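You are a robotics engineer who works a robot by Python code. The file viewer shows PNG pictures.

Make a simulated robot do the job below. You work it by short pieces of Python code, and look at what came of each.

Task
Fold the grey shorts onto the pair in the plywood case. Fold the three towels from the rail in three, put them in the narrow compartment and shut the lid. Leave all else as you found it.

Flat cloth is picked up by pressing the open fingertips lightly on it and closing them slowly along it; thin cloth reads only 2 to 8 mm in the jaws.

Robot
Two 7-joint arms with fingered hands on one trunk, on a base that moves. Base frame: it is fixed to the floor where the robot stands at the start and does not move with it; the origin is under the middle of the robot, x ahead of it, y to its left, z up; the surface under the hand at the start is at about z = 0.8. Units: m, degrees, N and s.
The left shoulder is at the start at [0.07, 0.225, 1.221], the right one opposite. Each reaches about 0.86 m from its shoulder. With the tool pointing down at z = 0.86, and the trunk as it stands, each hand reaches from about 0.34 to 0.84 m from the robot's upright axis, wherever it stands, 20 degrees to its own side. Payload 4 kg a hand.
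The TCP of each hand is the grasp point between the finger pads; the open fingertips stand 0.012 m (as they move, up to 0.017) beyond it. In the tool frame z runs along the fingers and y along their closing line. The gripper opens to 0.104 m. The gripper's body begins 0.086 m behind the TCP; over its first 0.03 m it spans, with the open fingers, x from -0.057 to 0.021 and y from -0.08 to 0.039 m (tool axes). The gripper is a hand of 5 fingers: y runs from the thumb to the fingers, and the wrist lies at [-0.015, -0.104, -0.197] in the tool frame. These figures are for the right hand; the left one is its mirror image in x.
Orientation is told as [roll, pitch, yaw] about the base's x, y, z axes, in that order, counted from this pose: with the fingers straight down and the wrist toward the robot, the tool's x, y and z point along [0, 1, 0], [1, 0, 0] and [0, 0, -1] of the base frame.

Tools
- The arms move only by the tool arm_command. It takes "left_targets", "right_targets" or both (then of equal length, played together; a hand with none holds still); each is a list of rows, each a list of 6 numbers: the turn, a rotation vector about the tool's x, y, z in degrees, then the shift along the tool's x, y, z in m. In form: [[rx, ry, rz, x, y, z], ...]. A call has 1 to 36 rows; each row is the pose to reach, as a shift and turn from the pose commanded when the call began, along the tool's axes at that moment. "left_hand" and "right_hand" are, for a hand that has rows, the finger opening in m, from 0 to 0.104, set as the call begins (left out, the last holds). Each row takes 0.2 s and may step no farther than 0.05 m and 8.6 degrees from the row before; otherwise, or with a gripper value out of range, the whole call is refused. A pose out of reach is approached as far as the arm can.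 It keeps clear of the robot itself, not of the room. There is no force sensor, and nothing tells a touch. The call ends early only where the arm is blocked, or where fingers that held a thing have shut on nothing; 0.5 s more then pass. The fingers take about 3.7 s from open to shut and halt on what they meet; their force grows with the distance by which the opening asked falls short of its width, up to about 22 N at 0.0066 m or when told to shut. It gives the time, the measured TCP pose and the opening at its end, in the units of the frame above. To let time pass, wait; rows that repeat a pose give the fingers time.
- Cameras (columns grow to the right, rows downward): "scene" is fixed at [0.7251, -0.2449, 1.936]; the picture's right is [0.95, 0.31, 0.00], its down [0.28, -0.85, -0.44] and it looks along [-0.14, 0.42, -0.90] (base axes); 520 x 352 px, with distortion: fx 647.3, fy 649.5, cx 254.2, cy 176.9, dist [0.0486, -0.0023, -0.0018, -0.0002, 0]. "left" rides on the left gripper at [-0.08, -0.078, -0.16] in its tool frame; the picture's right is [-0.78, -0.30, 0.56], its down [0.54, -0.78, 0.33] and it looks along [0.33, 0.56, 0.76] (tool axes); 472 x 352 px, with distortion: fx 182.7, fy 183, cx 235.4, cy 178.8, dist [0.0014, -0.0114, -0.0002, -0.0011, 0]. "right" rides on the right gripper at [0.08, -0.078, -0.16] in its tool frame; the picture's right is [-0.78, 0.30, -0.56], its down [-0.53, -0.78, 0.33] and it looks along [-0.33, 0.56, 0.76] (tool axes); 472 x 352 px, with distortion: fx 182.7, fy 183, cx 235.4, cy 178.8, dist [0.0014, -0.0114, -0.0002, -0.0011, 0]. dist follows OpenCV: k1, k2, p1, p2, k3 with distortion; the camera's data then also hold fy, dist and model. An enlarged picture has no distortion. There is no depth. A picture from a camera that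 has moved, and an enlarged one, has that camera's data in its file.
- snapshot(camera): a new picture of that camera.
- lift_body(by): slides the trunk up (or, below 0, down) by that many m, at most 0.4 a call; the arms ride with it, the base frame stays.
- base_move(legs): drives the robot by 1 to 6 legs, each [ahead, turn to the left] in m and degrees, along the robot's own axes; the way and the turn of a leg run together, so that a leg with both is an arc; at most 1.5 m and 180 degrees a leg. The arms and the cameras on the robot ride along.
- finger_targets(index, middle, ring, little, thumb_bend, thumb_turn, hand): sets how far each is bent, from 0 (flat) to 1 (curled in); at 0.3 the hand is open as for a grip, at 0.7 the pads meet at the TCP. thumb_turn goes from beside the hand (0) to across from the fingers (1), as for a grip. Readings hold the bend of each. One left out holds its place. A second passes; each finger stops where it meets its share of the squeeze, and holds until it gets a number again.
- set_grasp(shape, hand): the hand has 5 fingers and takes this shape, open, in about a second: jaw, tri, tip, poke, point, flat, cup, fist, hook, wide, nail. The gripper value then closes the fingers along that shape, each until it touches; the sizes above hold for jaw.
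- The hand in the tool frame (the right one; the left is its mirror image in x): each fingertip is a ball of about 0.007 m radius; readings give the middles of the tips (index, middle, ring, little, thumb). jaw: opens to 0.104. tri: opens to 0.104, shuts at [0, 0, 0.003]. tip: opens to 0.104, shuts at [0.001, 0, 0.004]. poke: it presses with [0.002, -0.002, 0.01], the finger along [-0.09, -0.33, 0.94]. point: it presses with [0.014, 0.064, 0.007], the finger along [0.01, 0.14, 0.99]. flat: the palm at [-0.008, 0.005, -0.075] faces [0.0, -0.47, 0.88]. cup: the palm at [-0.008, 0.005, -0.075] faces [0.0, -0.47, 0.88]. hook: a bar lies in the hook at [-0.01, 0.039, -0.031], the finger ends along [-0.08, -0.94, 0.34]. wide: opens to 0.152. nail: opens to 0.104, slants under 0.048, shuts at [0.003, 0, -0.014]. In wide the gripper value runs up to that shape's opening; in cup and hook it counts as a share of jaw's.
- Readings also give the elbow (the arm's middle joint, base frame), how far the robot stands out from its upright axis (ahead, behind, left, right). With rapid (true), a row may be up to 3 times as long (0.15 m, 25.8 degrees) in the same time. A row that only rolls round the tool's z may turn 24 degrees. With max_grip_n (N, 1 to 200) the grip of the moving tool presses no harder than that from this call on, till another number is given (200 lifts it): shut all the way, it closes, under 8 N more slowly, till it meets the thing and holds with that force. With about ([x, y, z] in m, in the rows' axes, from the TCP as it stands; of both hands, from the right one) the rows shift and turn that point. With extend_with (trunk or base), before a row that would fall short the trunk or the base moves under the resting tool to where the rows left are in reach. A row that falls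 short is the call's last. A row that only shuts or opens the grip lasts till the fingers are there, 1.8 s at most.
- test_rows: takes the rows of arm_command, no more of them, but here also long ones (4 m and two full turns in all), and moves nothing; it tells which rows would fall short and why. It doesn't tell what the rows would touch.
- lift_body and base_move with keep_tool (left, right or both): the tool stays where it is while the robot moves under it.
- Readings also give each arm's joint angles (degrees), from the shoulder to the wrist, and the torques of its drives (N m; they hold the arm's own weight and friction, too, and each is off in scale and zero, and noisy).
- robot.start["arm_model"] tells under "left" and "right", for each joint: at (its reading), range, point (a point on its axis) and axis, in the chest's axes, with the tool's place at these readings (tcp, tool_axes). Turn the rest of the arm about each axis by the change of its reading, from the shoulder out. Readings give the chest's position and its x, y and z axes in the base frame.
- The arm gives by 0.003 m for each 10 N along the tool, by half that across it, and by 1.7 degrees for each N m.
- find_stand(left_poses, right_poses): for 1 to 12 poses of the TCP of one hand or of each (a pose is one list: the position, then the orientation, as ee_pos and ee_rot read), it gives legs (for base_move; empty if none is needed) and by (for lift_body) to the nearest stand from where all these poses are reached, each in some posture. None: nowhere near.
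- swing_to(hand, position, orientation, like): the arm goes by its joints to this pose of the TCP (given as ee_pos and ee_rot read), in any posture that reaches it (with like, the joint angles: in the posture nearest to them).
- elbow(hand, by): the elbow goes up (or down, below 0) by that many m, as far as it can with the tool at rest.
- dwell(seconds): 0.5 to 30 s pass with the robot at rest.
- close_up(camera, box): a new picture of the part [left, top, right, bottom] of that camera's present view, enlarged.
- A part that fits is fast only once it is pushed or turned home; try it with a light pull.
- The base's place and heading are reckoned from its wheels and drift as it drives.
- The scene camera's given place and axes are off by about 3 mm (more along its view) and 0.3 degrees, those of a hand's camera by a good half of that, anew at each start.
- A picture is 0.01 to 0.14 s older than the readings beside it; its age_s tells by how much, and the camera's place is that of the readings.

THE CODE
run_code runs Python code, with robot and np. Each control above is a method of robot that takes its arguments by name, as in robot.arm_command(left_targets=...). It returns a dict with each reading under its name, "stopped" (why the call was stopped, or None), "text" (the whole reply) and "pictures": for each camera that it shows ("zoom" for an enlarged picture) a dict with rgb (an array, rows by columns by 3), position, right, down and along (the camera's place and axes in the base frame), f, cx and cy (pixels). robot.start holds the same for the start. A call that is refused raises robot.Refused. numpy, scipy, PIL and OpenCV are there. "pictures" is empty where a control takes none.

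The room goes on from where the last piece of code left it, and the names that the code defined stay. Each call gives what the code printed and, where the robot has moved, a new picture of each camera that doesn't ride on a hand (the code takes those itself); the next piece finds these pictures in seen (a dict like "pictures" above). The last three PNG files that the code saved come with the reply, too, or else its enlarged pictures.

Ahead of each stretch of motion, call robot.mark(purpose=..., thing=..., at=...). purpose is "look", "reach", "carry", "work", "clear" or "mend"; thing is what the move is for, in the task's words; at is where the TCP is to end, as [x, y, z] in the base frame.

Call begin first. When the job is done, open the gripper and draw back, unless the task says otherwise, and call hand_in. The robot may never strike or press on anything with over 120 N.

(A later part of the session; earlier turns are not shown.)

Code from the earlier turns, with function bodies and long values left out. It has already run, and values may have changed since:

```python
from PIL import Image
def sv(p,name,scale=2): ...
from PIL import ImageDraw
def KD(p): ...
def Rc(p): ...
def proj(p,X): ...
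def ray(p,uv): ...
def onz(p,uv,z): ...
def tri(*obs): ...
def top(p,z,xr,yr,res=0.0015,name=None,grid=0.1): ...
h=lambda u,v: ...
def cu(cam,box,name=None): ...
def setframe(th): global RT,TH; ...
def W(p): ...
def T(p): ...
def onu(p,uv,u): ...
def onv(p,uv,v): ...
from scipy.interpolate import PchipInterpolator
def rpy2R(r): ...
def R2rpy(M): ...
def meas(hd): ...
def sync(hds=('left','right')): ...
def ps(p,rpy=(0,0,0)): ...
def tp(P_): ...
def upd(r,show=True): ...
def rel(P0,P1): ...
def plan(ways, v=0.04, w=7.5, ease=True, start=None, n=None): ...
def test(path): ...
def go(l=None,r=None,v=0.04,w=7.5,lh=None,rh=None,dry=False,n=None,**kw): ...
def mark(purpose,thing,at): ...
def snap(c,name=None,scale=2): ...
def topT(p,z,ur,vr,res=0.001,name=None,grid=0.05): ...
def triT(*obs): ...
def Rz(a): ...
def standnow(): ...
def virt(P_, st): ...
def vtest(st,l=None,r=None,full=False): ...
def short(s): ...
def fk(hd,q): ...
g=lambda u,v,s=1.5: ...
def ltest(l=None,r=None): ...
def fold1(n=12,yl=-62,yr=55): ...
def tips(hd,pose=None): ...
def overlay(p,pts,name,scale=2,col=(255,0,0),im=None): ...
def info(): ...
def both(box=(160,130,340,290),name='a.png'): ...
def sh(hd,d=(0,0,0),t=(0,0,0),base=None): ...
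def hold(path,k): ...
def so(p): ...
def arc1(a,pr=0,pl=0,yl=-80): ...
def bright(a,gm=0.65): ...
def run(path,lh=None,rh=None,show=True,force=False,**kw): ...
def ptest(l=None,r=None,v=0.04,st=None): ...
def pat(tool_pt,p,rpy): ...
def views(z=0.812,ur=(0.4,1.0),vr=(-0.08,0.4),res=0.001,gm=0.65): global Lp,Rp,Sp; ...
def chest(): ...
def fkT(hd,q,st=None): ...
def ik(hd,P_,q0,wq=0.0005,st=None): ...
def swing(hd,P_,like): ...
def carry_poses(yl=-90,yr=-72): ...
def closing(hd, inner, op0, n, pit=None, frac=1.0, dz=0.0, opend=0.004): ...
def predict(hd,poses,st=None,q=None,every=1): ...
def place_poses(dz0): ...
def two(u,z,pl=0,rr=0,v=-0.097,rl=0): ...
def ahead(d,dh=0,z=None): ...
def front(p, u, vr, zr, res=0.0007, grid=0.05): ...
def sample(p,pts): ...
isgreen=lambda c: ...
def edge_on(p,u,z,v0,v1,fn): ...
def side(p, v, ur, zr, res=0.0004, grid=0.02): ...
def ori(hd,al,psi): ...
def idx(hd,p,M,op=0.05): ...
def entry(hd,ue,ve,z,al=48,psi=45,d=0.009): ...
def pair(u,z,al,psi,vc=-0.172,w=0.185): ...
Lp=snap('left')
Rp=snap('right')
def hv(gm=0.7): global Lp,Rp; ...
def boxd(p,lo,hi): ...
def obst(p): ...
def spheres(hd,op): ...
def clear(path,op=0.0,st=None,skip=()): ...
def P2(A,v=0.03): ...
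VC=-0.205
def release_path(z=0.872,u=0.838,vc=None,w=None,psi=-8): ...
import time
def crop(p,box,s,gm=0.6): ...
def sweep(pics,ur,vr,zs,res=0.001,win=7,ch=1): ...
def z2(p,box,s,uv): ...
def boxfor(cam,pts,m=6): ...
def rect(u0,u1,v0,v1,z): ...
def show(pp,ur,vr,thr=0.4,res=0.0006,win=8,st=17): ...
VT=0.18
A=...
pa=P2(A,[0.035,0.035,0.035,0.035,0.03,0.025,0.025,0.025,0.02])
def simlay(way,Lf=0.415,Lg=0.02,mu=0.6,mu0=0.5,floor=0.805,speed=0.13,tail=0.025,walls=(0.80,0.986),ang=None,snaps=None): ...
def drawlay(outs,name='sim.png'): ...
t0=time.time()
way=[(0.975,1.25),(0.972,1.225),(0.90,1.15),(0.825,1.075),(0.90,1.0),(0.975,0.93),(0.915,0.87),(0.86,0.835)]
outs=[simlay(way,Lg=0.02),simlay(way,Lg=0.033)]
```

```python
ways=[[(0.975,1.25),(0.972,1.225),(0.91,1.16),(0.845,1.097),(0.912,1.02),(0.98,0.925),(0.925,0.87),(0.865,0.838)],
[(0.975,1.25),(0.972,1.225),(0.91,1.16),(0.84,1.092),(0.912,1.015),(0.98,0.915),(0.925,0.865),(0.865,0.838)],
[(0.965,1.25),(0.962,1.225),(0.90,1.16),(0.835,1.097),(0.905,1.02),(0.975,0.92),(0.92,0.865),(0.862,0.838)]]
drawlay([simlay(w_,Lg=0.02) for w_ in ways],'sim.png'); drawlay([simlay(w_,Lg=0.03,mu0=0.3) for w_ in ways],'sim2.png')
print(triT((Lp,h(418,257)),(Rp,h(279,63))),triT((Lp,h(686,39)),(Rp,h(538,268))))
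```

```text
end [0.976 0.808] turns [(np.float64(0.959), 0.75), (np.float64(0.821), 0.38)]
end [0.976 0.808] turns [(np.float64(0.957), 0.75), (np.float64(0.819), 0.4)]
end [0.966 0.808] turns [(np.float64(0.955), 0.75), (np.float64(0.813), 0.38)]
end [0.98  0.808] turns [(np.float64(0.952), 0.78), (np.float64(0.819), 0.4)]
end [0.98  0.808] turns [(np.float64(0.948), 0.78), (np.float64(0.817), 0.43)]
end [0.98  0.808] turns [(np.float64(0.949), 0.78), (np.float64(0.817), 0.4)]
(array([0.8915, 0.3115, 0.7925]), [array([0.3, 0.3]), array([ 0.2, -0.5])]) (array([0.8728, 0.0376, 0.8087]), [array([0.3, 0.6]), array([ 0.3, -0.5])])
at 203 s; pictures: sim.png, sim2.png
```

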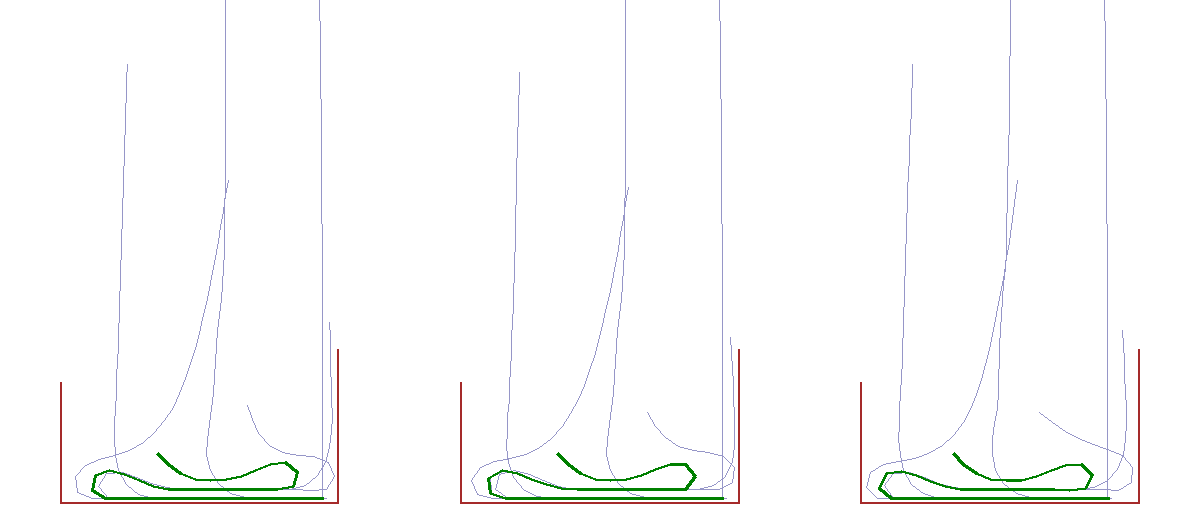

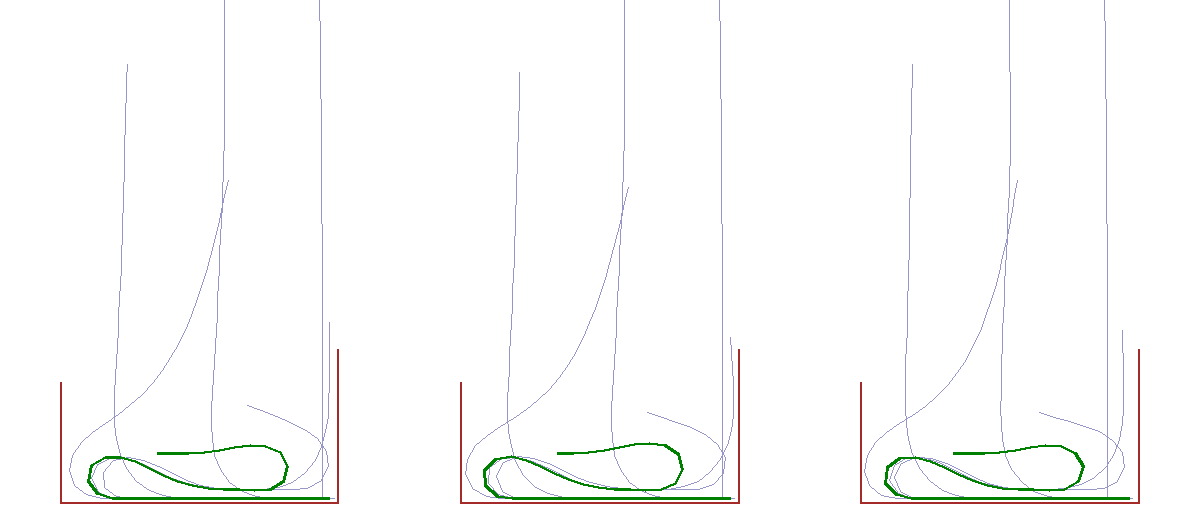

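```python
mark('mend','green towel',(0.867,0.171,0.8125))
pa={hd:[sh(hd,(0,0,-0.002*min(k,5))) for k in range(1,6)] for hd in ('left','right')}
r=run(pa,lh=0.03,rh=0.03,show=False)
A=[pair(0.675,0.885,90,0,0.178,0.212),pair(0.80,0.885,90,-3,0.173,0.21),pair(0.866,0.845,90,-5,0.171,0.208)]
pa=P2(A,[0.025,0.04,0.03]); clear(pa,0.03); r=run(pa)
views(z=0.805,ur=(0.7,1.0),vr=(0.0,0.35),res=0.0008); Image.open('top.png').save('top.png')
```

```text
left 9 rows; ik err 0.000; j6 -74..-52; elbow end [0.65 0.52 1.21] {}
right 9 rows; ik err 0.000; j6 -84..-59; elbow end [ 0.52 -0.12  1.1 ] {}
t 206.3 stopped None base [0.2934, 0.0582, -30.2] chest z 1.3138
  left [0.8664 0.2745 0.8449] [ 0.1  4.9 -0. ] open 0.0303 q [57.3, 58.9, -95.1, 97.4, 29.0, -51.5, 85.4] elb [0.65 0.52 1.21]
  right [0.8656 0.0668 0.8451] [ 0.1  5.4 -0. ] open 0.0309 q [54.1, -8.6, -80.5, 49.9, 28.7, -55.8, 51.1] elb [ 0.54 -0.13  1.13]
at 206 s; pictures: scene, left.png, right.png, top.png
```

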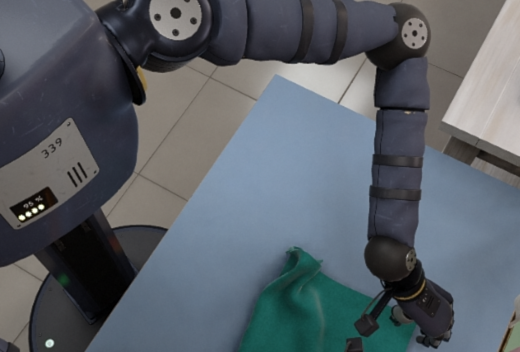

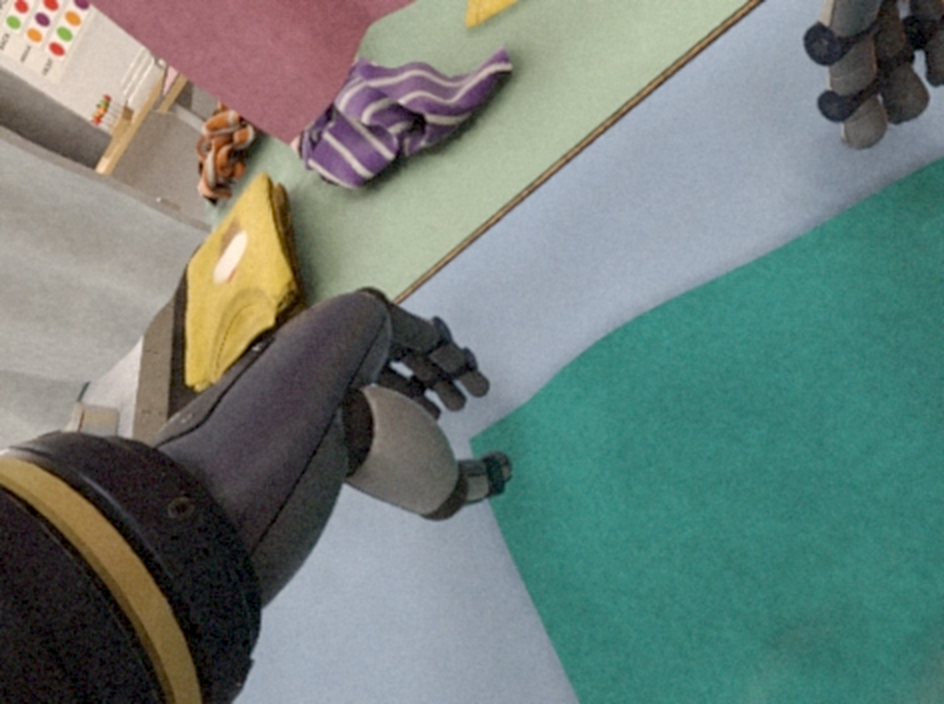

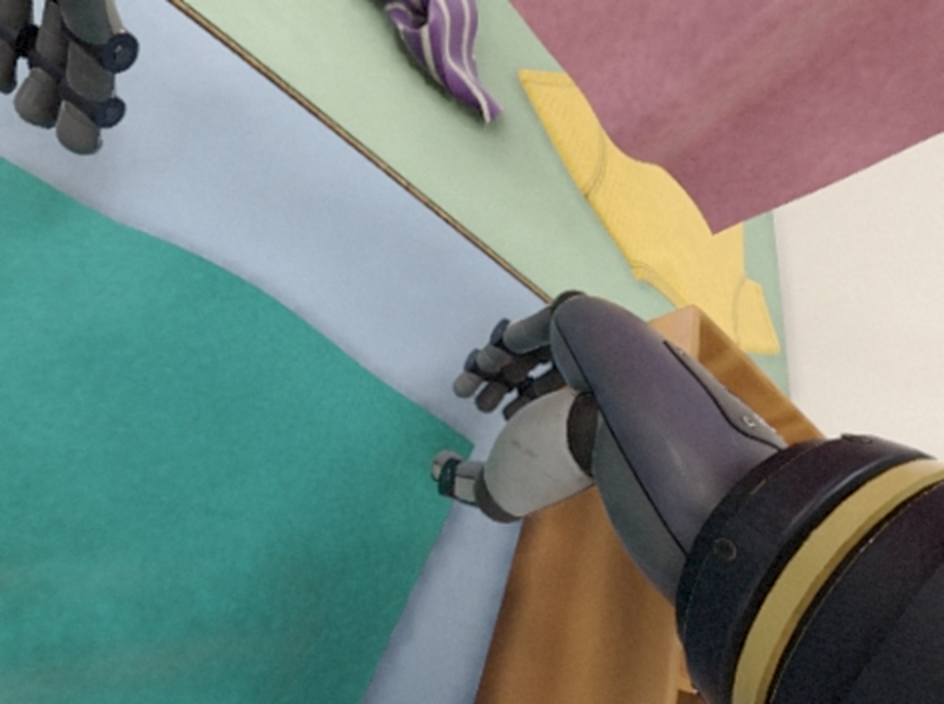

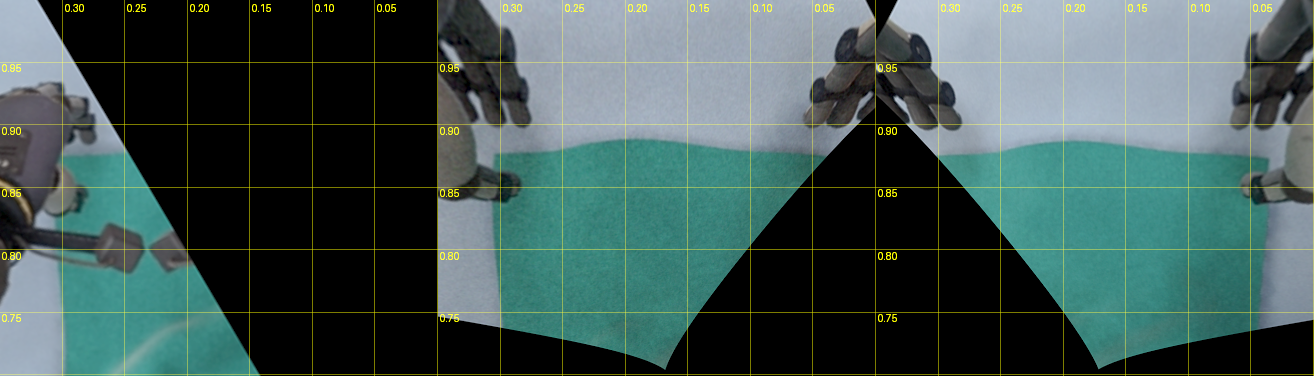

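```python
A=[pair(0.867,0.8125,90,-5,0.171,0.208)]
r=run(P2(A,0.012),show=False); info()
pa={hd:closing(hd,-1,0.03,8,pit=0,dz=-0.001) for hd in ('left','right')}
print([tp(p)[0].round(4) for p in pa['left']])
r=run(pa,lh=0,rh=0); info()
A=[pair(0.845,0.85,90,0,0.171,0.208),pair(0.82,0.92,88,6,0.171,0.21)]
r=run(P2(A,[0.015,0.025])); hv()
```

```text
left tips z [0.8077 0.8078 0.8115 0.8241 0.8128] bend [0.59, 0.58, 0.59, 0.58, 0.59, 1.0] tq [9.52, 4.3, 5.12, 1.74, -0.54, 0.12, -0.01] dz [ 0.0002 -0.0005  0.0012]
right tips z [0.8074 0.8084 0.8121 0.8242 0.8125] bend [0.59, 0.58, 0.58, 0.59, 0.58, 1.0] tq [12.73, -6.14, 2.58, 2.76, -0.13, 0.32, 0.07] dz [0.     0.0003 0.0013]
[array([0.8642, 0.275 , 0.8127]), array([0.8613, 0.275 , 0.8129]), array([0.8585, 0.275 , 0.813 ]), array([0.8556, 0.275 , 0.8132]), array([0.8538, 0.275 , 0.8134]), array([0.8538, 0.275 , 0.8134]), array([0.8538, 0.275 , 0.8134]), array([0.8538, 0.275 , 0.8134])]
t 209.7 stopped None base [0.2934, 0.0582, -30.2] chest z 1.3133
  left [0.8541 0.2736 0.8161] [ 0.1 -0.3 -0.1] open 0.0 q [50.6, 57.6, -94.3, 97.3, 14.7, -51.3, 95.3] elb [0.64 0.52 1.19]
  right [0.8528 0.0678 0.8153] [ 0.3  0.2 -0.1] open 0.0 q [51.6, -6.1, -86.9, 53.0, 21.3, -50.7, 61.6] elb [ 0.53 -0.15  1.11]
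left tips z [0.8111 0.8117 0.8169 0.8293 0.8124] bend [0.66, 0.7, 0.71, 0.72, 0.7, 1.0] tq [8.24, 4.0, 4.4, 1.88, -0.33, -0.02, -0.1] dz [ 0.     -0.0014  0.0027]
right tips z [0.811  0.8101 0.8157 0.8279 0.8111] bend [0.67, 0.71, 0.72, 0.72, 0.7, 1.0] tq [12.1, -4.29, 3.07, 2.92, -0.23, 0.2, 0.03] dz [-0.0008  0.001   0.0019]
t 211.7 stopped None base [0.2934, 0.0582, -30.2] chest z 1.3138
  left [0.8197 0.2751 0.92  ] [-1.8 -6.2  0.1] open 0.0 q [53.0, 69.8, -90.6, 120.6, 11.6, -62.4, 97.3] elb [0.61 0.56 1.23]
  right [0.8193 0.066  0.92  ] [ 1.9 -5.6 -0.4] open 0.0 q [55.3, 5.5, -84.8, 84.6, 17.1, -67.4, 69.4] elb [ 0.53 -0.21  1.13]
at 212 s; pictures: scene, left.png, right.png
```

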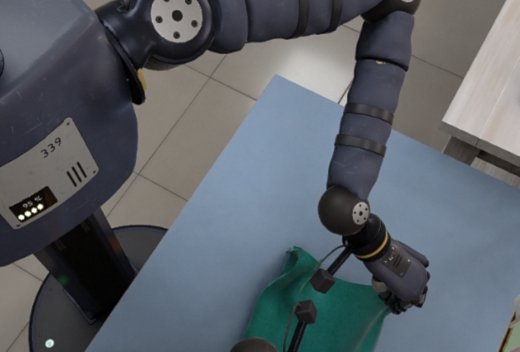

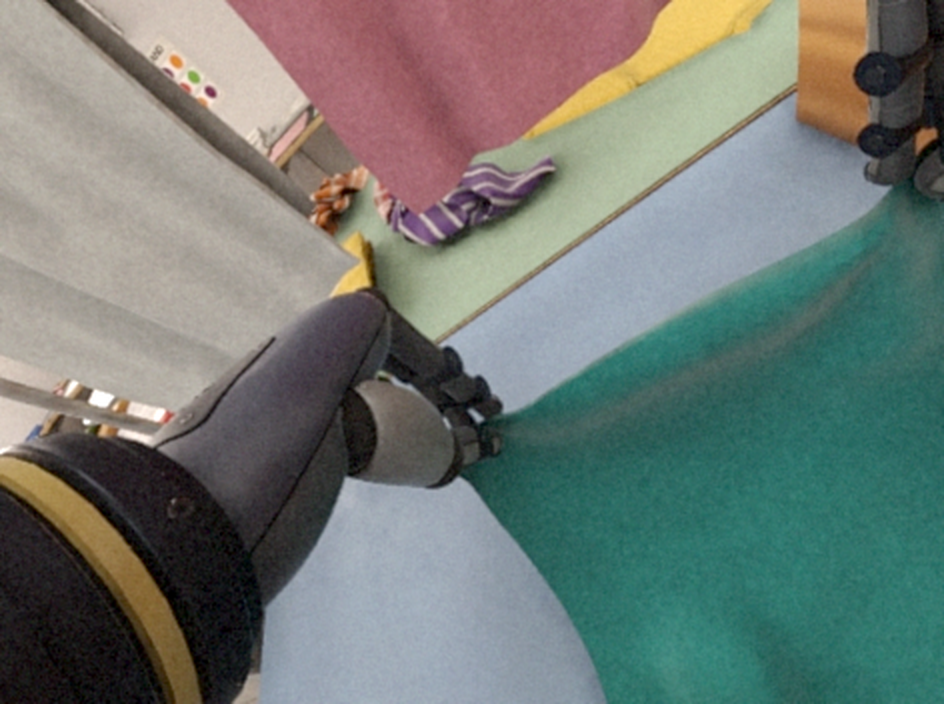

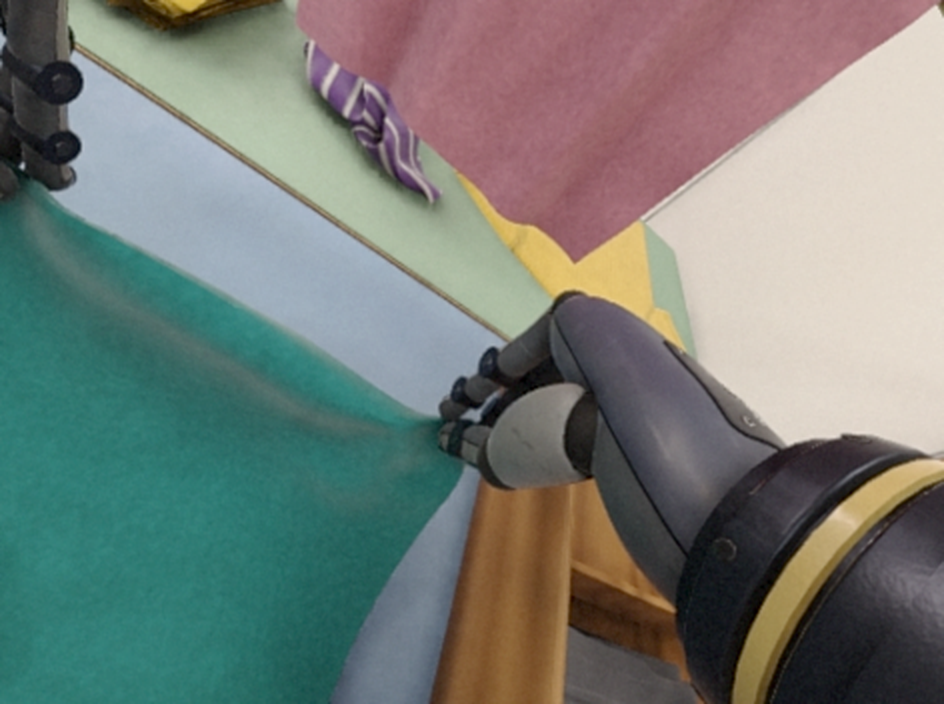

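```python
Wd=0.211
A=[pair(0.79,1.10,82,20,0.171,Wd),pair(0.80,1.30,74,42,0.16,Wd),pair(0.83,1.385,70,50,0.08,Wd)]
B=[pair(0.87,1.39,72,52,-0.08,Wd),pair(0.895,1.385,76,52,-0.19,Wd),pair(0.905,1.33,78,50,VC,Wd),pair(0.925,1.275,78,48,VC,Wd)]
print(ptest([a_[0] for a_ in A+B],[a_[1] for a_ in A+B])); clear(P2(A+B,0.04))
predict('left',[a_[0] for a_ in A+B]); predict('right',[a_[1] for a_ in A+B]);
```

```text
l: rows 5, 6, 7, 8, 9, 10, 11, joint 4 at its end (1 is at the shoulder 0.023
left 24 rows; ik err 0.409; j6 -111..-64; elbow end [0.73 0.23 1.29] {}
right 24 rows; ik err 0.000; j6 -90..-28; elbow end [ 0.42 -0.4   1.23] {'arm lid': (-0.002, 21, 9)}
   l [0.8  0.28 1.1 ] elb [0.55 0.61 1.3 ] wr [0.64 0.31 1.25] [ 64.  86. -81. 144.  18. -70.  96.] e0.118
   l [0.83 0.26 1.31] elb [0.58 0.6  1.32] wr [0.63 0.3  1.41] [ 85.  82. -59. 144.  41. -85.  88.] e0.392
   l [0.83 0.19 1.39] elb [0.68 0.51 1.33] wr [0.61 0.22 1.42] [  93.   57.  -64.  142.   22. -106.   95.] e0.001
   l [0.87 0.03 1.39] elb [0.74 0.34 1.35] wr [0.65 0.05 1.42] [  97.   27.  -76.  117.   10. -110.   96.] e0.000
   l [ 0.89 -0.08  1.38] elb [0.73 0.24 1.36] wr [ 0.68 -0.06  1.42] [  98.    9.  -81.   94.    7. -104.   94.] e0.000
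   l [ 0.9  -0.1   1.33] elb [0.73 0.23 1.34] wr [ 0.69 -0.08  1.37] [  94.    8.  -84.   91.    6. -102.   96.] e0.000
   l [ 0.92 -0.1   1.28] elb [0.73 0.24 1.31] wr [ 0.71 -0.07  1.33] [ 89.   9. -87.  89.   4. -98. 100.] e0.000
   r [0.79 0.07 1.1 ] elb [ 0.53 -0.26  1.17] wr [0.62 0.03 1.25] [ 62.  12. -76. 113.  14. -83.  75.] e0.000
   r [0.8  0.05 1.3 ] elb [ 0.56 -0.26  1.23] wr [0.59 0.02 1.37] [ 73.  10. -64. 121.   8. -90.  78.] e0.000
   r [ 0.83 -0.03  1.38] elb [ 0.54 -0.3   1.25] wr [ 0.61 -0.06  1.42] [ 77.  19. -54. 118.  13. -80.  76.] e0.000
   r [ 0.87 -0.19  1.39] elb [ 0.46 -0.38  1.25] wr [ 0.65 -0.21  1.42] [ 73.  39. -48. 109.  26. -55.  64.] e0.001
   r [ 0.89 -0.3   1.38] elb [ 0.42 -0.41  1.27] wr [ 0.68 -0.32  1.42] [ 75.  47. -50.  95.  41. -38.  48.] e0.001
   r [ 0.9  -0.31  1.33] elb [ 0.41 -0.41  1.25] wr [ 0.69 -0.33  1.37] [ 71.  48. -52.  92.  41. -32.  45.] e0.000
   r [ 0.92 -0.31  1.28] elb [ 0.42 -0.4   1.23] wr [ 0.71 -0.34  1.33] [ 67.  45. -53.  88.  39. -28.  44.] e0.000
at 212 s; pictures: scene
```

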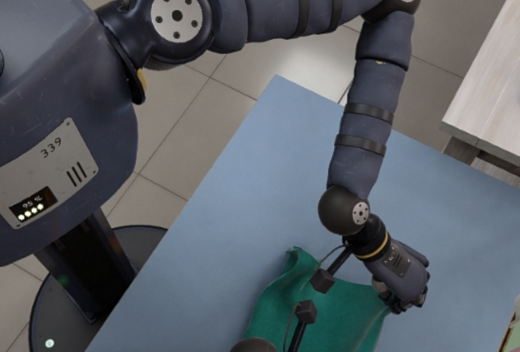

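```python
A=[pair(0.84,1.10,82,20,0.171,Wd),pair(0.86,1.30,74,42,0.155,Wd),pair(0.868,1.385,70,50,0.07,Wd),pair(0.875,1.39,72,52,-0.02,Wd)]
pa=P2(A,0.035); clear(pa)
mark('mend','green towel',(0.875,-0.02,1.39))
r=run(pa); hv()
```

```text
left 18 rows; ik err 0.000; j6 -107..-63; elbow end [0.73 0.4  1.34] {}
right 18 rows; ik err 0.000; j6 -80..-62; elbow end [ 0.49 -0.36  1.26] {}
t 216.4 stopped None base [0.2934, 0.0582, -30.2] chest z 1.3127
  left [0.8737 0.0836 1.3899] [-28.  -48.6  21.6] open 0.0 q [94.8, 37.4, -72.8, 124.8, 11.3, -107.3, 93.5] elb [0.73 0.4  1.34]
  right [ 0.8759 -0.1267  1.3892] [ 27.5 -48.1 -21.3] open 0.0 q [76.8, 31.7, -52.5, 109.5, 20.5, -62.0, 69.9] elb [ 0.49 -0.36  1.26]
at 217 s; pictures: scene, left.png, right.png
```

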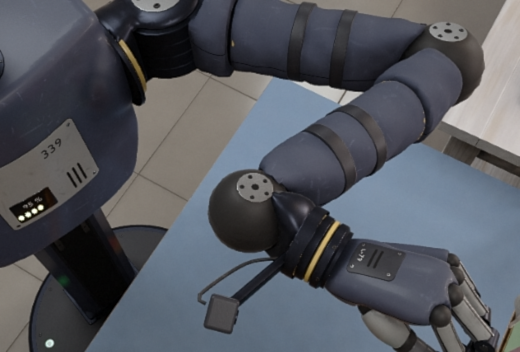

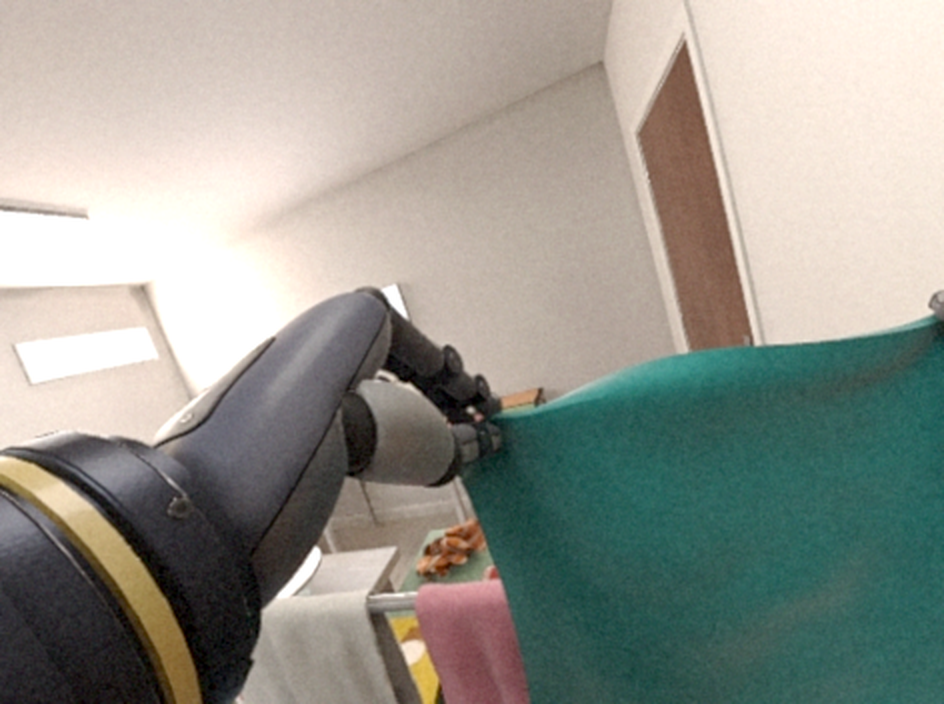

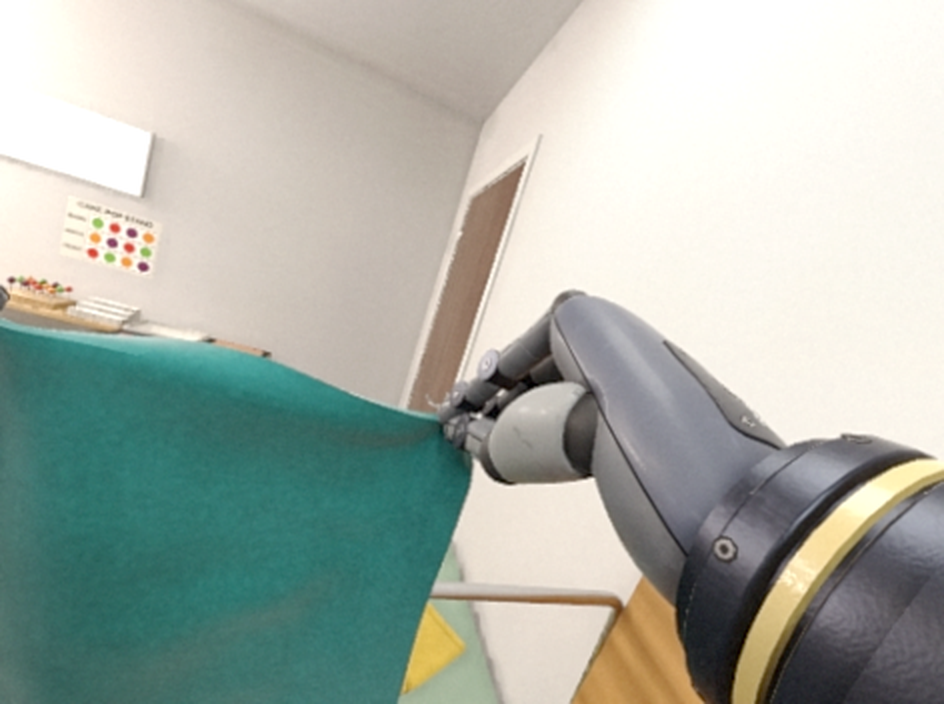

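```python
r=robot.elbow(hand='right',by=-0.11); upd(r); 
B=[pair(0.895,1.385,76,48,-0.17,Wd),pair(0.905,1.335,80,40,VC,Wd),pair(0.925,1.275,82,30,VC,Wd)]
print(ptest([a_[0] for a_ in B],[a_[1] for a_ in B])); clear(P2(B,0.04))
predict('left',[a_[0] for a_ in B]); predict('right',[a_[1] for a_ in B]);
```

```text
t 220.5 stopped None base [0.2934, 0.0582, -30.2] chest z 1.3133
  left [0.8735 0.083  1.39  ] [-28.  -48.7  21.6] open 0.0 q [94.8, 37.4, -72.9, 124.9, 11.3, -107.3, 93.6] elb [0.73 0.4  1.34]
  right [ 0.8757 -0.127   1.3892] [ 27.6 -48.  -21.4] open 0.0 q [57.4, 7.1, -21.7, 109.5, 12.6, -71.5, 36.1] elb [ 0.53 -0.24  1.15]
OK
left 8 rows; ik err 0.000; j6 -108..-95; elbow end [0.73 0.23 1.32] {}
right 8 rows; ik err 0.000; j6 -70..-64; elbow end [ 0.5  -0.32  1.19] {}
   l [ 0.89 -0.06  1.38] elb [0.74 0.26 1.36] wr [ 0.68 -0.04  1.43] [  97.   13.  -77.   97.   11. -104.   92.] e0.000
   l [ 0.9  -0.1   1.33] elb [0.73 0.23 1.34] wr [ 0.7  -0.07  1.42] [  94.    8.  -78.   89.   15. -100.   89.] e0.000
   l [ 0.92 -0.1   1.27] elb [0.73 0.23 1.32] wr [ 0.74 -0.07  1.39] [ 90.   8. -76.  84.  21. -95.  86.] e0.000
   r [ 0.89 -0.28  1.38] elb [ 0.5  -0.31  1.18] wr [ 0.68 -0.3   1.43] [ 61.  20. -12.  95.  35. -64.  17.] e0.001
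   r [ 0.9  -0.31  1.33] elb [ 0.49 -0.32  1.18] wr [ 0.7  -0.34  1.42] [ 61.  23. -13.  87.  41. -65.   8.] e0.000
   r [ 0.92 -0.31  1.27] elb [ 0.5  -0.32  1.19] wr [ 0.74 -0.34  1.39] [ 62.  22. -17.  78.  42. -67.   4.] e0.000
at 221 s; pictures: scene
```

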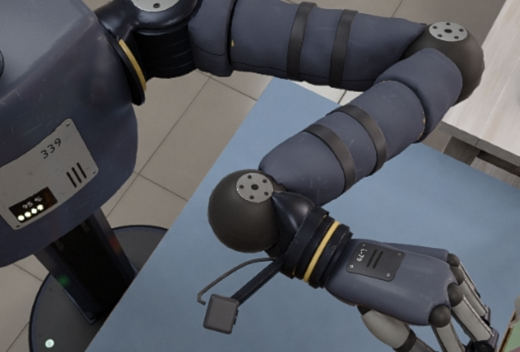

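```python
B=[pair(0.895,1.385,76,46,-0.17,Wd),pair(0.905,1.335,80,34,VC,Wd),pair(0.925,1.275,82,24,VC,Wd)]
mark('carry','green towel',(0.925,VC,1.275))
r=run(P2(B,0.028)); hv()
```

```text
t 224.3 stopped None base [0.2934, 0.0582, -30.2] chest z 1.3113
  left [ 0.9239 -0.1009  1.2749] [ -8.9 -23.9   3.7] open 0.0 q [90.4, 7.6, -73.0, 80.6, 25.7, -95.0, 82.7] elb [0.73 0.23 1.32]
  right [ 0.9261 -0.3102  1.2739] [  8.5 -23.5  -3.8] open 0.0 q [68.5, 24.0, -24.0, 72.8, 46.8, -70.1, 5.6] elb [ 0.51 -0.33  1.22]
at 225 s; pictures: scene, left.png, right.png
```

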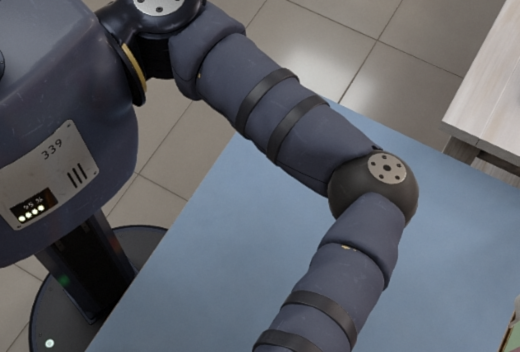

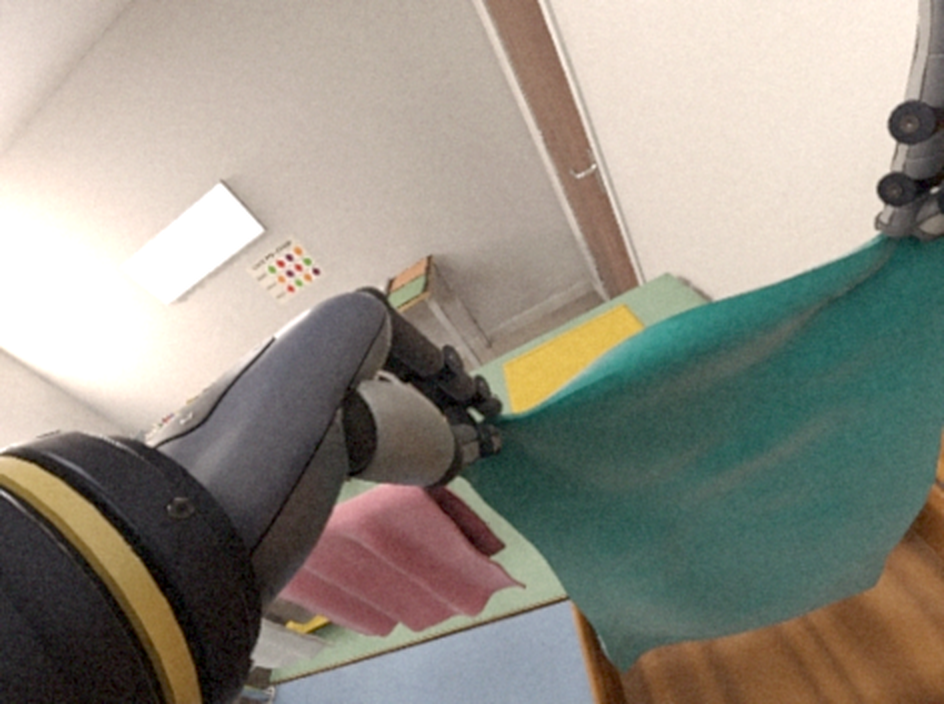

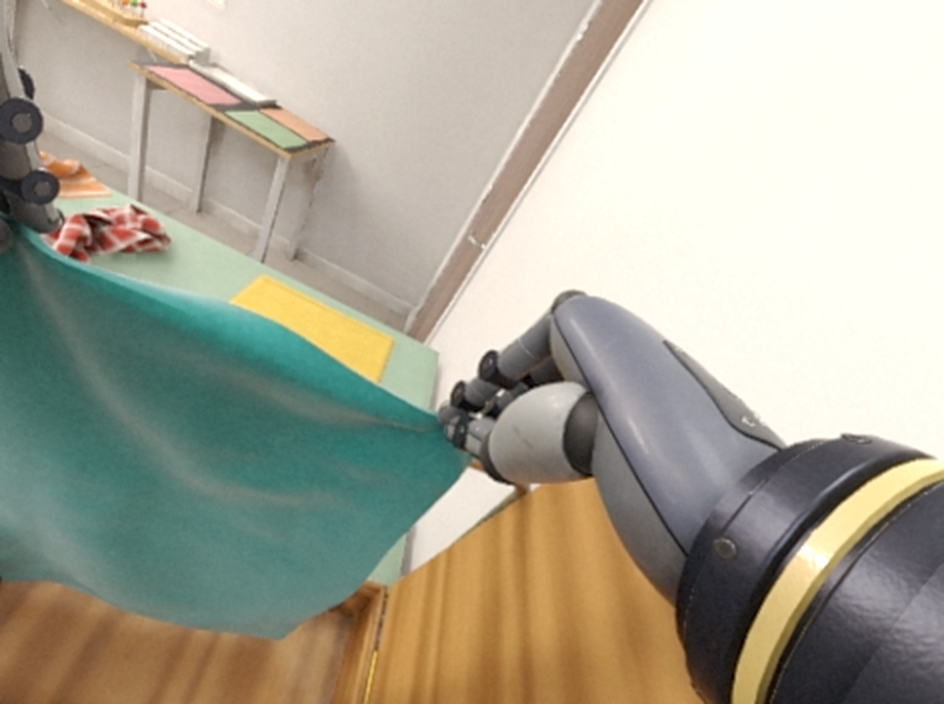

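```python
print(T(Lp['position']),T(Rp['position']))
print('right corner',triT((Lp,h(876,586)),(Rp,h(281,639))))
a=cu('left',(295,250,465,352),'a.png'); b=cu('right',(0,250,200,352),'b.png')
for z in (0.83,0.85,0.87):
    print(z,T(onz(Lp,np.array([h(622,673),h(660,647),h(760,628),h(876,586)]),z)).round(3).tolist(),T(onz(Rp,np.array([h(20,580),h(130,612),h(281,639)]),z)).round(3).tolist())
```

```text
[ 0.7873 -0.1638  1.3991] [ 0.7906 -0.2463  1.399 ]
right corner (array([ 0.9275, -0.3128,  0.8703]), [array([-0.8, -1.1]), array([-0.5,  1.1])])
0.83 [[0.918, -0.039, 0.83], [0.934, -0.091, 0.83], [0.928, -0.201, 0.83], [0.936, -0.324, 0.83]] [[0.929, -0.052, 0.83], [0.93, -0.159, 0.83], [0.94, -0.318, 0.83]]
0.85 [[0.914, -0.043, 0.85], [0.929, -0.094, 0.85], [0.923, -0.199, 0.85], [0.931, -0.318, 0.85]] [[0.924, -0.059, 0.85], [0.925, -0.162, 0.85], [0.935, -0.315, 0.85]]
0.87 [[0.909, -0.047, 0.87], [0.923, -0.096, 0.87], [0.918, -0.198, 0.87], [0.925, -0.313, 0.87]] [[0.92, -0.066, 0.87], [0.92, -0.165, 0.87], [0.93, -0.313, 0.87]]
at 226 s; pictures: a.png, b.png
```

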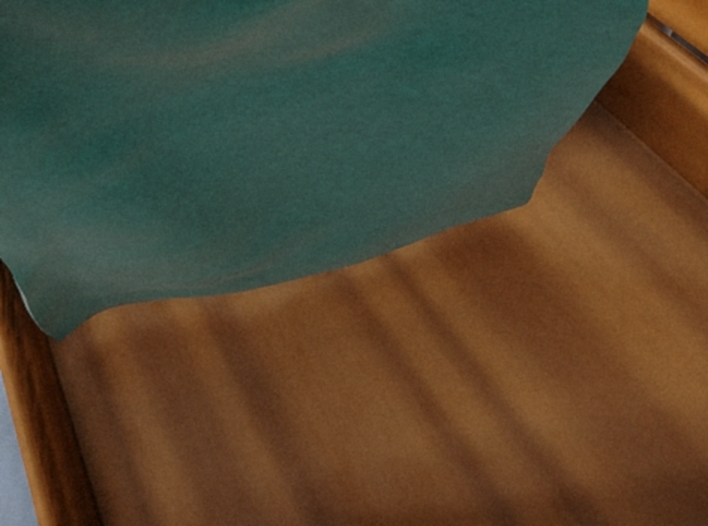

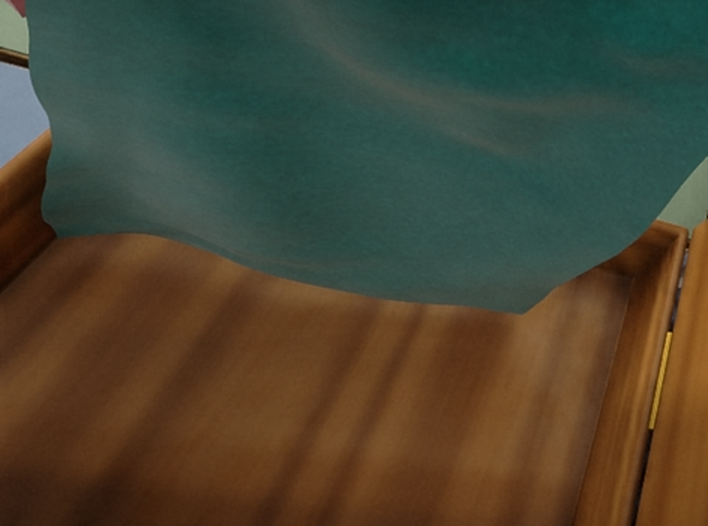

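```python
time.sleep(1.5)
a=cu('left',(290,250,460,352),'a.png'); b=cu('right',(0,250,170,352),'b.png')
a2=cu('left',(290,250,460,352),'c.png')
print(np.abs(a['rgb'].astype(float)-a2['rgb']).mean())
```

```text
13.310827015629275
at 226 s; pictures: a.png, b.png, c.png
```

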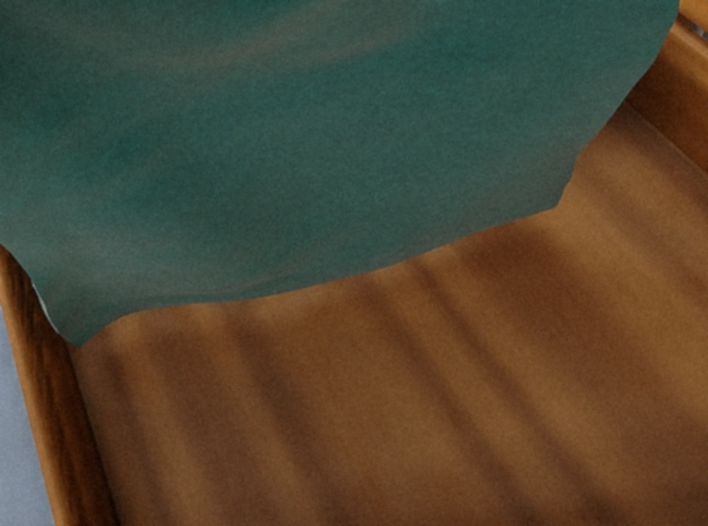

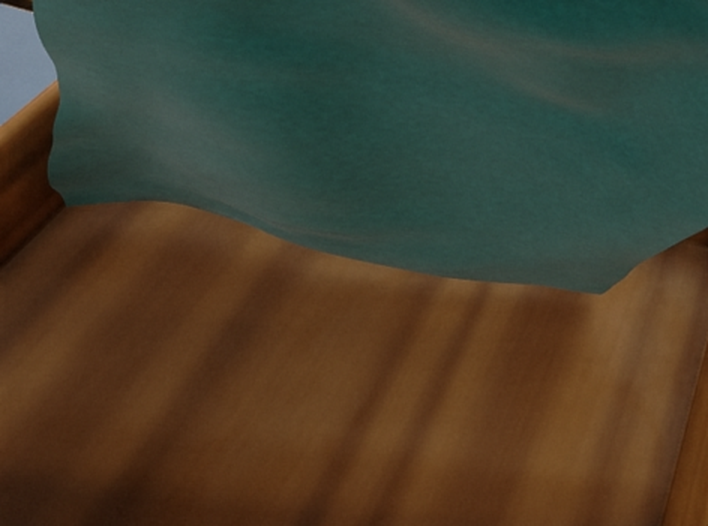

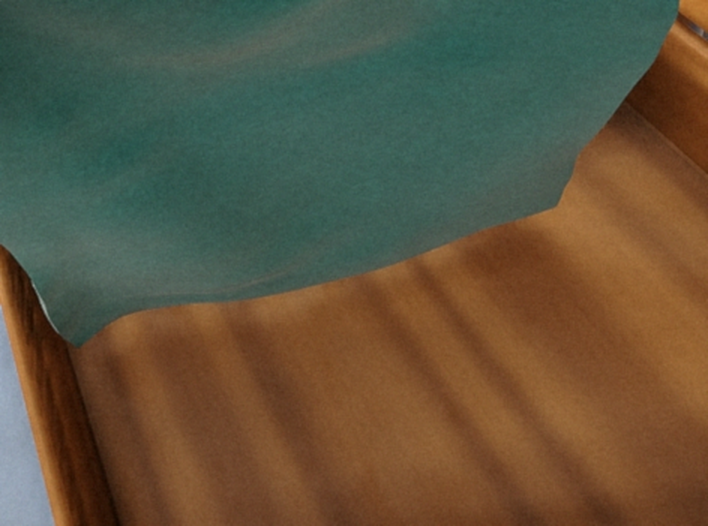

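```python
q=lambda u,v:((u+.5)/1.5-.5,(v+.5)/1.5-.5)
print('right corner',triT((a,q(557,207)),(b,q(604,294))))
print('left corner',triT((a,q(79,347)),(b,q(66,206))))
for z in (0.83,0.85,0.87):
    print(z,T(onz(a,np.array([q(79,347),q(557,207)]),z)).round(3).tolist(),T(onz(b,np.array([q(66,206),q(604,294)]),z)).round(3).tolist())
```

```text
right corner (array([ 0.9324, -0.317 ,  0.8558]), [array([-0.7, -0.6]), array([-0.3,  0.6])])
left corner (array([ 0.9221, -0.044 ,  0.8404]), [array([0. , 0.2]), array([ 0.2, -0.2])])
0.83 [[0.925, -0.042, 0.83], [0.939, -0.324, 0.83]] [[0.924, -0.04, 0.83], [0.94, -0.32, 0.83]]
0.85 [[0.92, -0.046, 0.85], [0.934, -0.319, 0.85]] [[0.92, -0.047, 0.85], [0.934, -0.318, 0.85]]
0.87 [[0.915, -0.05, 0.87], [0.928, -0.313, 0.87]] [[0.915, -0.055, 0.87], [0.929, -0.315, 0.87]]
at 226 s; pictures: none, as the robot has not moved
```

```python
hv()
im=np.hstack([np.array(bright(front(p,0.93,(-0.42,0.02),(0.8,1.32),res=0.0009),0.7)) for p in (Lp,Rp)]); Image.fromarray(im).save('t2.png')
```

```text
at 226 s; pictures: left.png, right.png, t2.png
```

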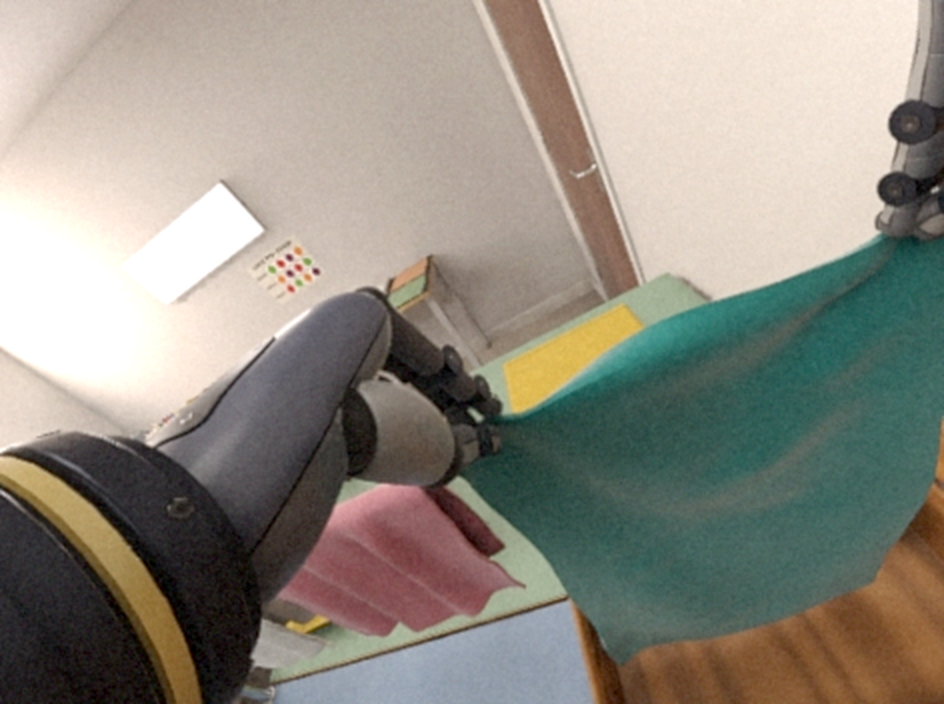

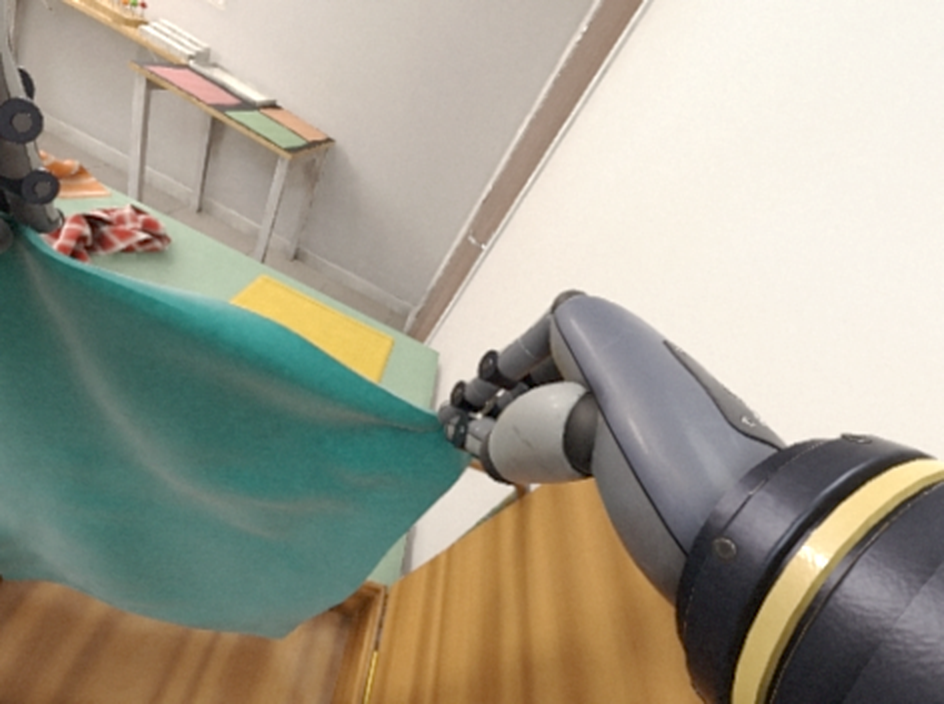

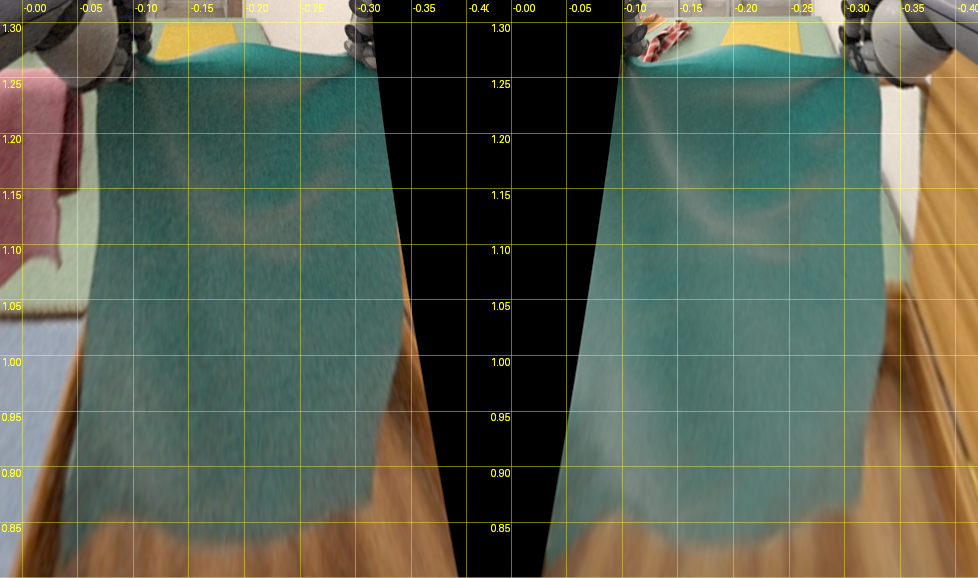

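```python
ways=[[(0.962,1.255),(0.962,1.237),(0.90,1.172),(0.835,1.108),(0.905,1.035),(0.972,0.945),(0.92,0.885),(0.852,0.85)],
[(0.962,1.255),(0.962,1.237),(0.90,1.172),(0.835,1.108),(0.905,1.035),(0.968,0.95),(0.95,0.90),(0.90,0.865),(0.852,0.85)],
[(0.962,1.255),(0.962,1.237),(0.90,1.172),(0.84,1.11),(0.905,1.04),(0.968,0.955),(0.945,0.895),(0.90,0.865),(0.852,0.85)]]
drawlay([simlay(w_,Lf=0.427,Lg=0.02) for w_ in ways],'sim.png')
C1=[pair(0.96,1.256,82,28,VC-0.012,Wd),pair(0.958,1.235,82,27,VC-0.012,Wd),pair(0.90,1.172,83,22,VC-0.006,Wd),pair(0.837,1.109,84,14,VC,Wd)]
C2=[pair(0.905,1.037,84,20,VC,Wd),pair(0.966,0.952,84,30,VC,Wd)]
C3=[pair(0.947,0.898,84,24,VC,Wd),pair(0.90,0.867,86,10,VC,Wd),pair(0.852,0.853,88,-6,VC,Wd)]
X=C1+C2+C3
print(ptest([a_[0] for a_ in X],[a_[1] for a_ in X])); clear(P2(X,0.03))
predict('left',[a_[0] for a_ in X]); predict('right',[a_[1] for a_ in X]);
```

```text
end [0.977 0.808] turns [(np.float64(0.953), 0.71), (np.float64(0.822), 0.37)]
end [0.977 0.808] turns [(np.float64(0.952), 0.71), (np.float64(0.821), 0.39)]
end [0.979 0.808] turns [(np.float64(0.956), 0.71), (np.float64(0.824), 0.37)]
OK
left 22 rows; ik err 0.000; j6 -100..-64; elbow end [0.68 0.21 1.14] {'hand left wall': (0.016, 19, 14), 'hand far wall': (0.018, 16, 4), 'hand divider': (0.004, 21, 18)}
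right 22 rows; ik err 0.001; j6 -69..-24; elbow end [ 0.46 -0.29  1.1 ] {'hand far wall': (0.018, 16, 4), 'hand divider': (0.004, 21, 18)}
   l [ 0.96 -0.11  1.26] elb [0.73 0.22 1.31] wr [ 0.78 -0.08  1.38] [ 89.   6. -76.  74.  21. -88.  83.] e0.000
   l [ 0.96 -0.11  1.24] elb [0.73 0.22 1.3 ] wr [ 0.78 -0.08  1.36] [ 87.   6. -77.  74.  21. -87.  85.] e0.000
   l [ 0.9  -0.11  1.17] elb [0.73 0.23 1.27] wr [ 0.73 -0.07  1.31] [ 81.   8. -79.  85.  21. -94.  90.] e0.000
   l [ 0.84 -0.1   1.11] elb [0.72 0.24 1.23] wr [ 0.69 -0.07  1.27] [  75.    9.  -79.   93.   24. -100.   94.] e0.000
   l [ 0.9  -0.1   1.04] elb [0.72 0.24 1.2 ] wr [ 0.74 -0.07  1.18] [ 71.   9. -86.  80.  14. -85.  97.] e0.000
   l [ 0.97 -0.1   0.95] elb [0.69 0.21 1.17] wr [ 0.78 -0.07  1.07] [ 65.   2. -94.  57.  -1. -69. 107.] e0.000
   l [ 0.95 -0.1   0.9 ] elb [0.68 0.2  1.15] wr [ 0.77 -0.07  1.03] [ 61.   0. -94.  52.   1. -65. 107.] e0.000
   l [ 0.9  -0.1   0.87] elb [0.68 0.21 1.14] wr [ 0.76 -0.07  1.04] [ 60.   1. -91.  56.  14. -66.  97.] e0.000
   l [ 0.85 -0.1   0.85] elb [0.68 0.21 1.14] wr [ 0.77 -0.08  1.06] [ 59.   1. -85.  56.  30. -69.  86.] e0.000
   r [ 0.96 -0.32  1.26] elb [ 0.51 -0.32  1.21] wr [ 0.78 -0.35  1.38] [ 68.  22. -24.  65.  47. -60.   0.] e0.000
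   r [ 0.96 -0.32  1.24] elb [ 0.51 -0.32  1.2 ] wr [ 0.78 -0.36  1.36] [ 66.  22. -24.  66.  47. -60.  -0.] e0.000
   r [ 0.9  -0.32  1.17] elb [ 0.46 -0.34  1.15] wr [ 0.73 -0.35  1.31] [ 54.  28. -23.  81.  47. -64.   5.] e0.000
   r [ 0.84 -0.31  1.11] elb [ 0.41 -0.35  1.13] wr [ 0.69 -0.34  1.27] [ 45.  34. -23.  91.  48. -69.   8.] e0.000
   r [ 0.9  -0.31  1.04] elb [ 0.44 -0.32  1.11] wr [ 0.74 -0.34  1.18] [ 44.  26. -26.  74.  45. -50.  -1.] e0.000
   r [ 0.97 -0.31  0.95] elb [ 0.48 -0.27  1.1 ] wr [ 0.78 -0.34  1.07] [ 46.  16. -26.  47.  61. -24. -28.] e0.002
   r [ 0.95 -0.31  0.9 ] elb [ 0.48 -0.26  1.1 ] wr [ 0.77 -0.34  1.03] [ 45.  15. -27.  41.  64. -25. -33.] e0.000
   r [ 0.9  -0.31  0.87] elb [ 0.46 -0.28  1.09] wr [ 0.76 -0.34  1.04] [ 44.  18. -31.  47.  49. -38. -16.] e0.001
   r [ 0.85 -0.31  0.85] elb [ 0.46 -0.29  1.1 ] wr [ 0.77 -0.33  1.06] [ 46.  19. -35.  50.  44. -54.  -8.] e0.000
at 226 s; pictures: scene, sim.png
```

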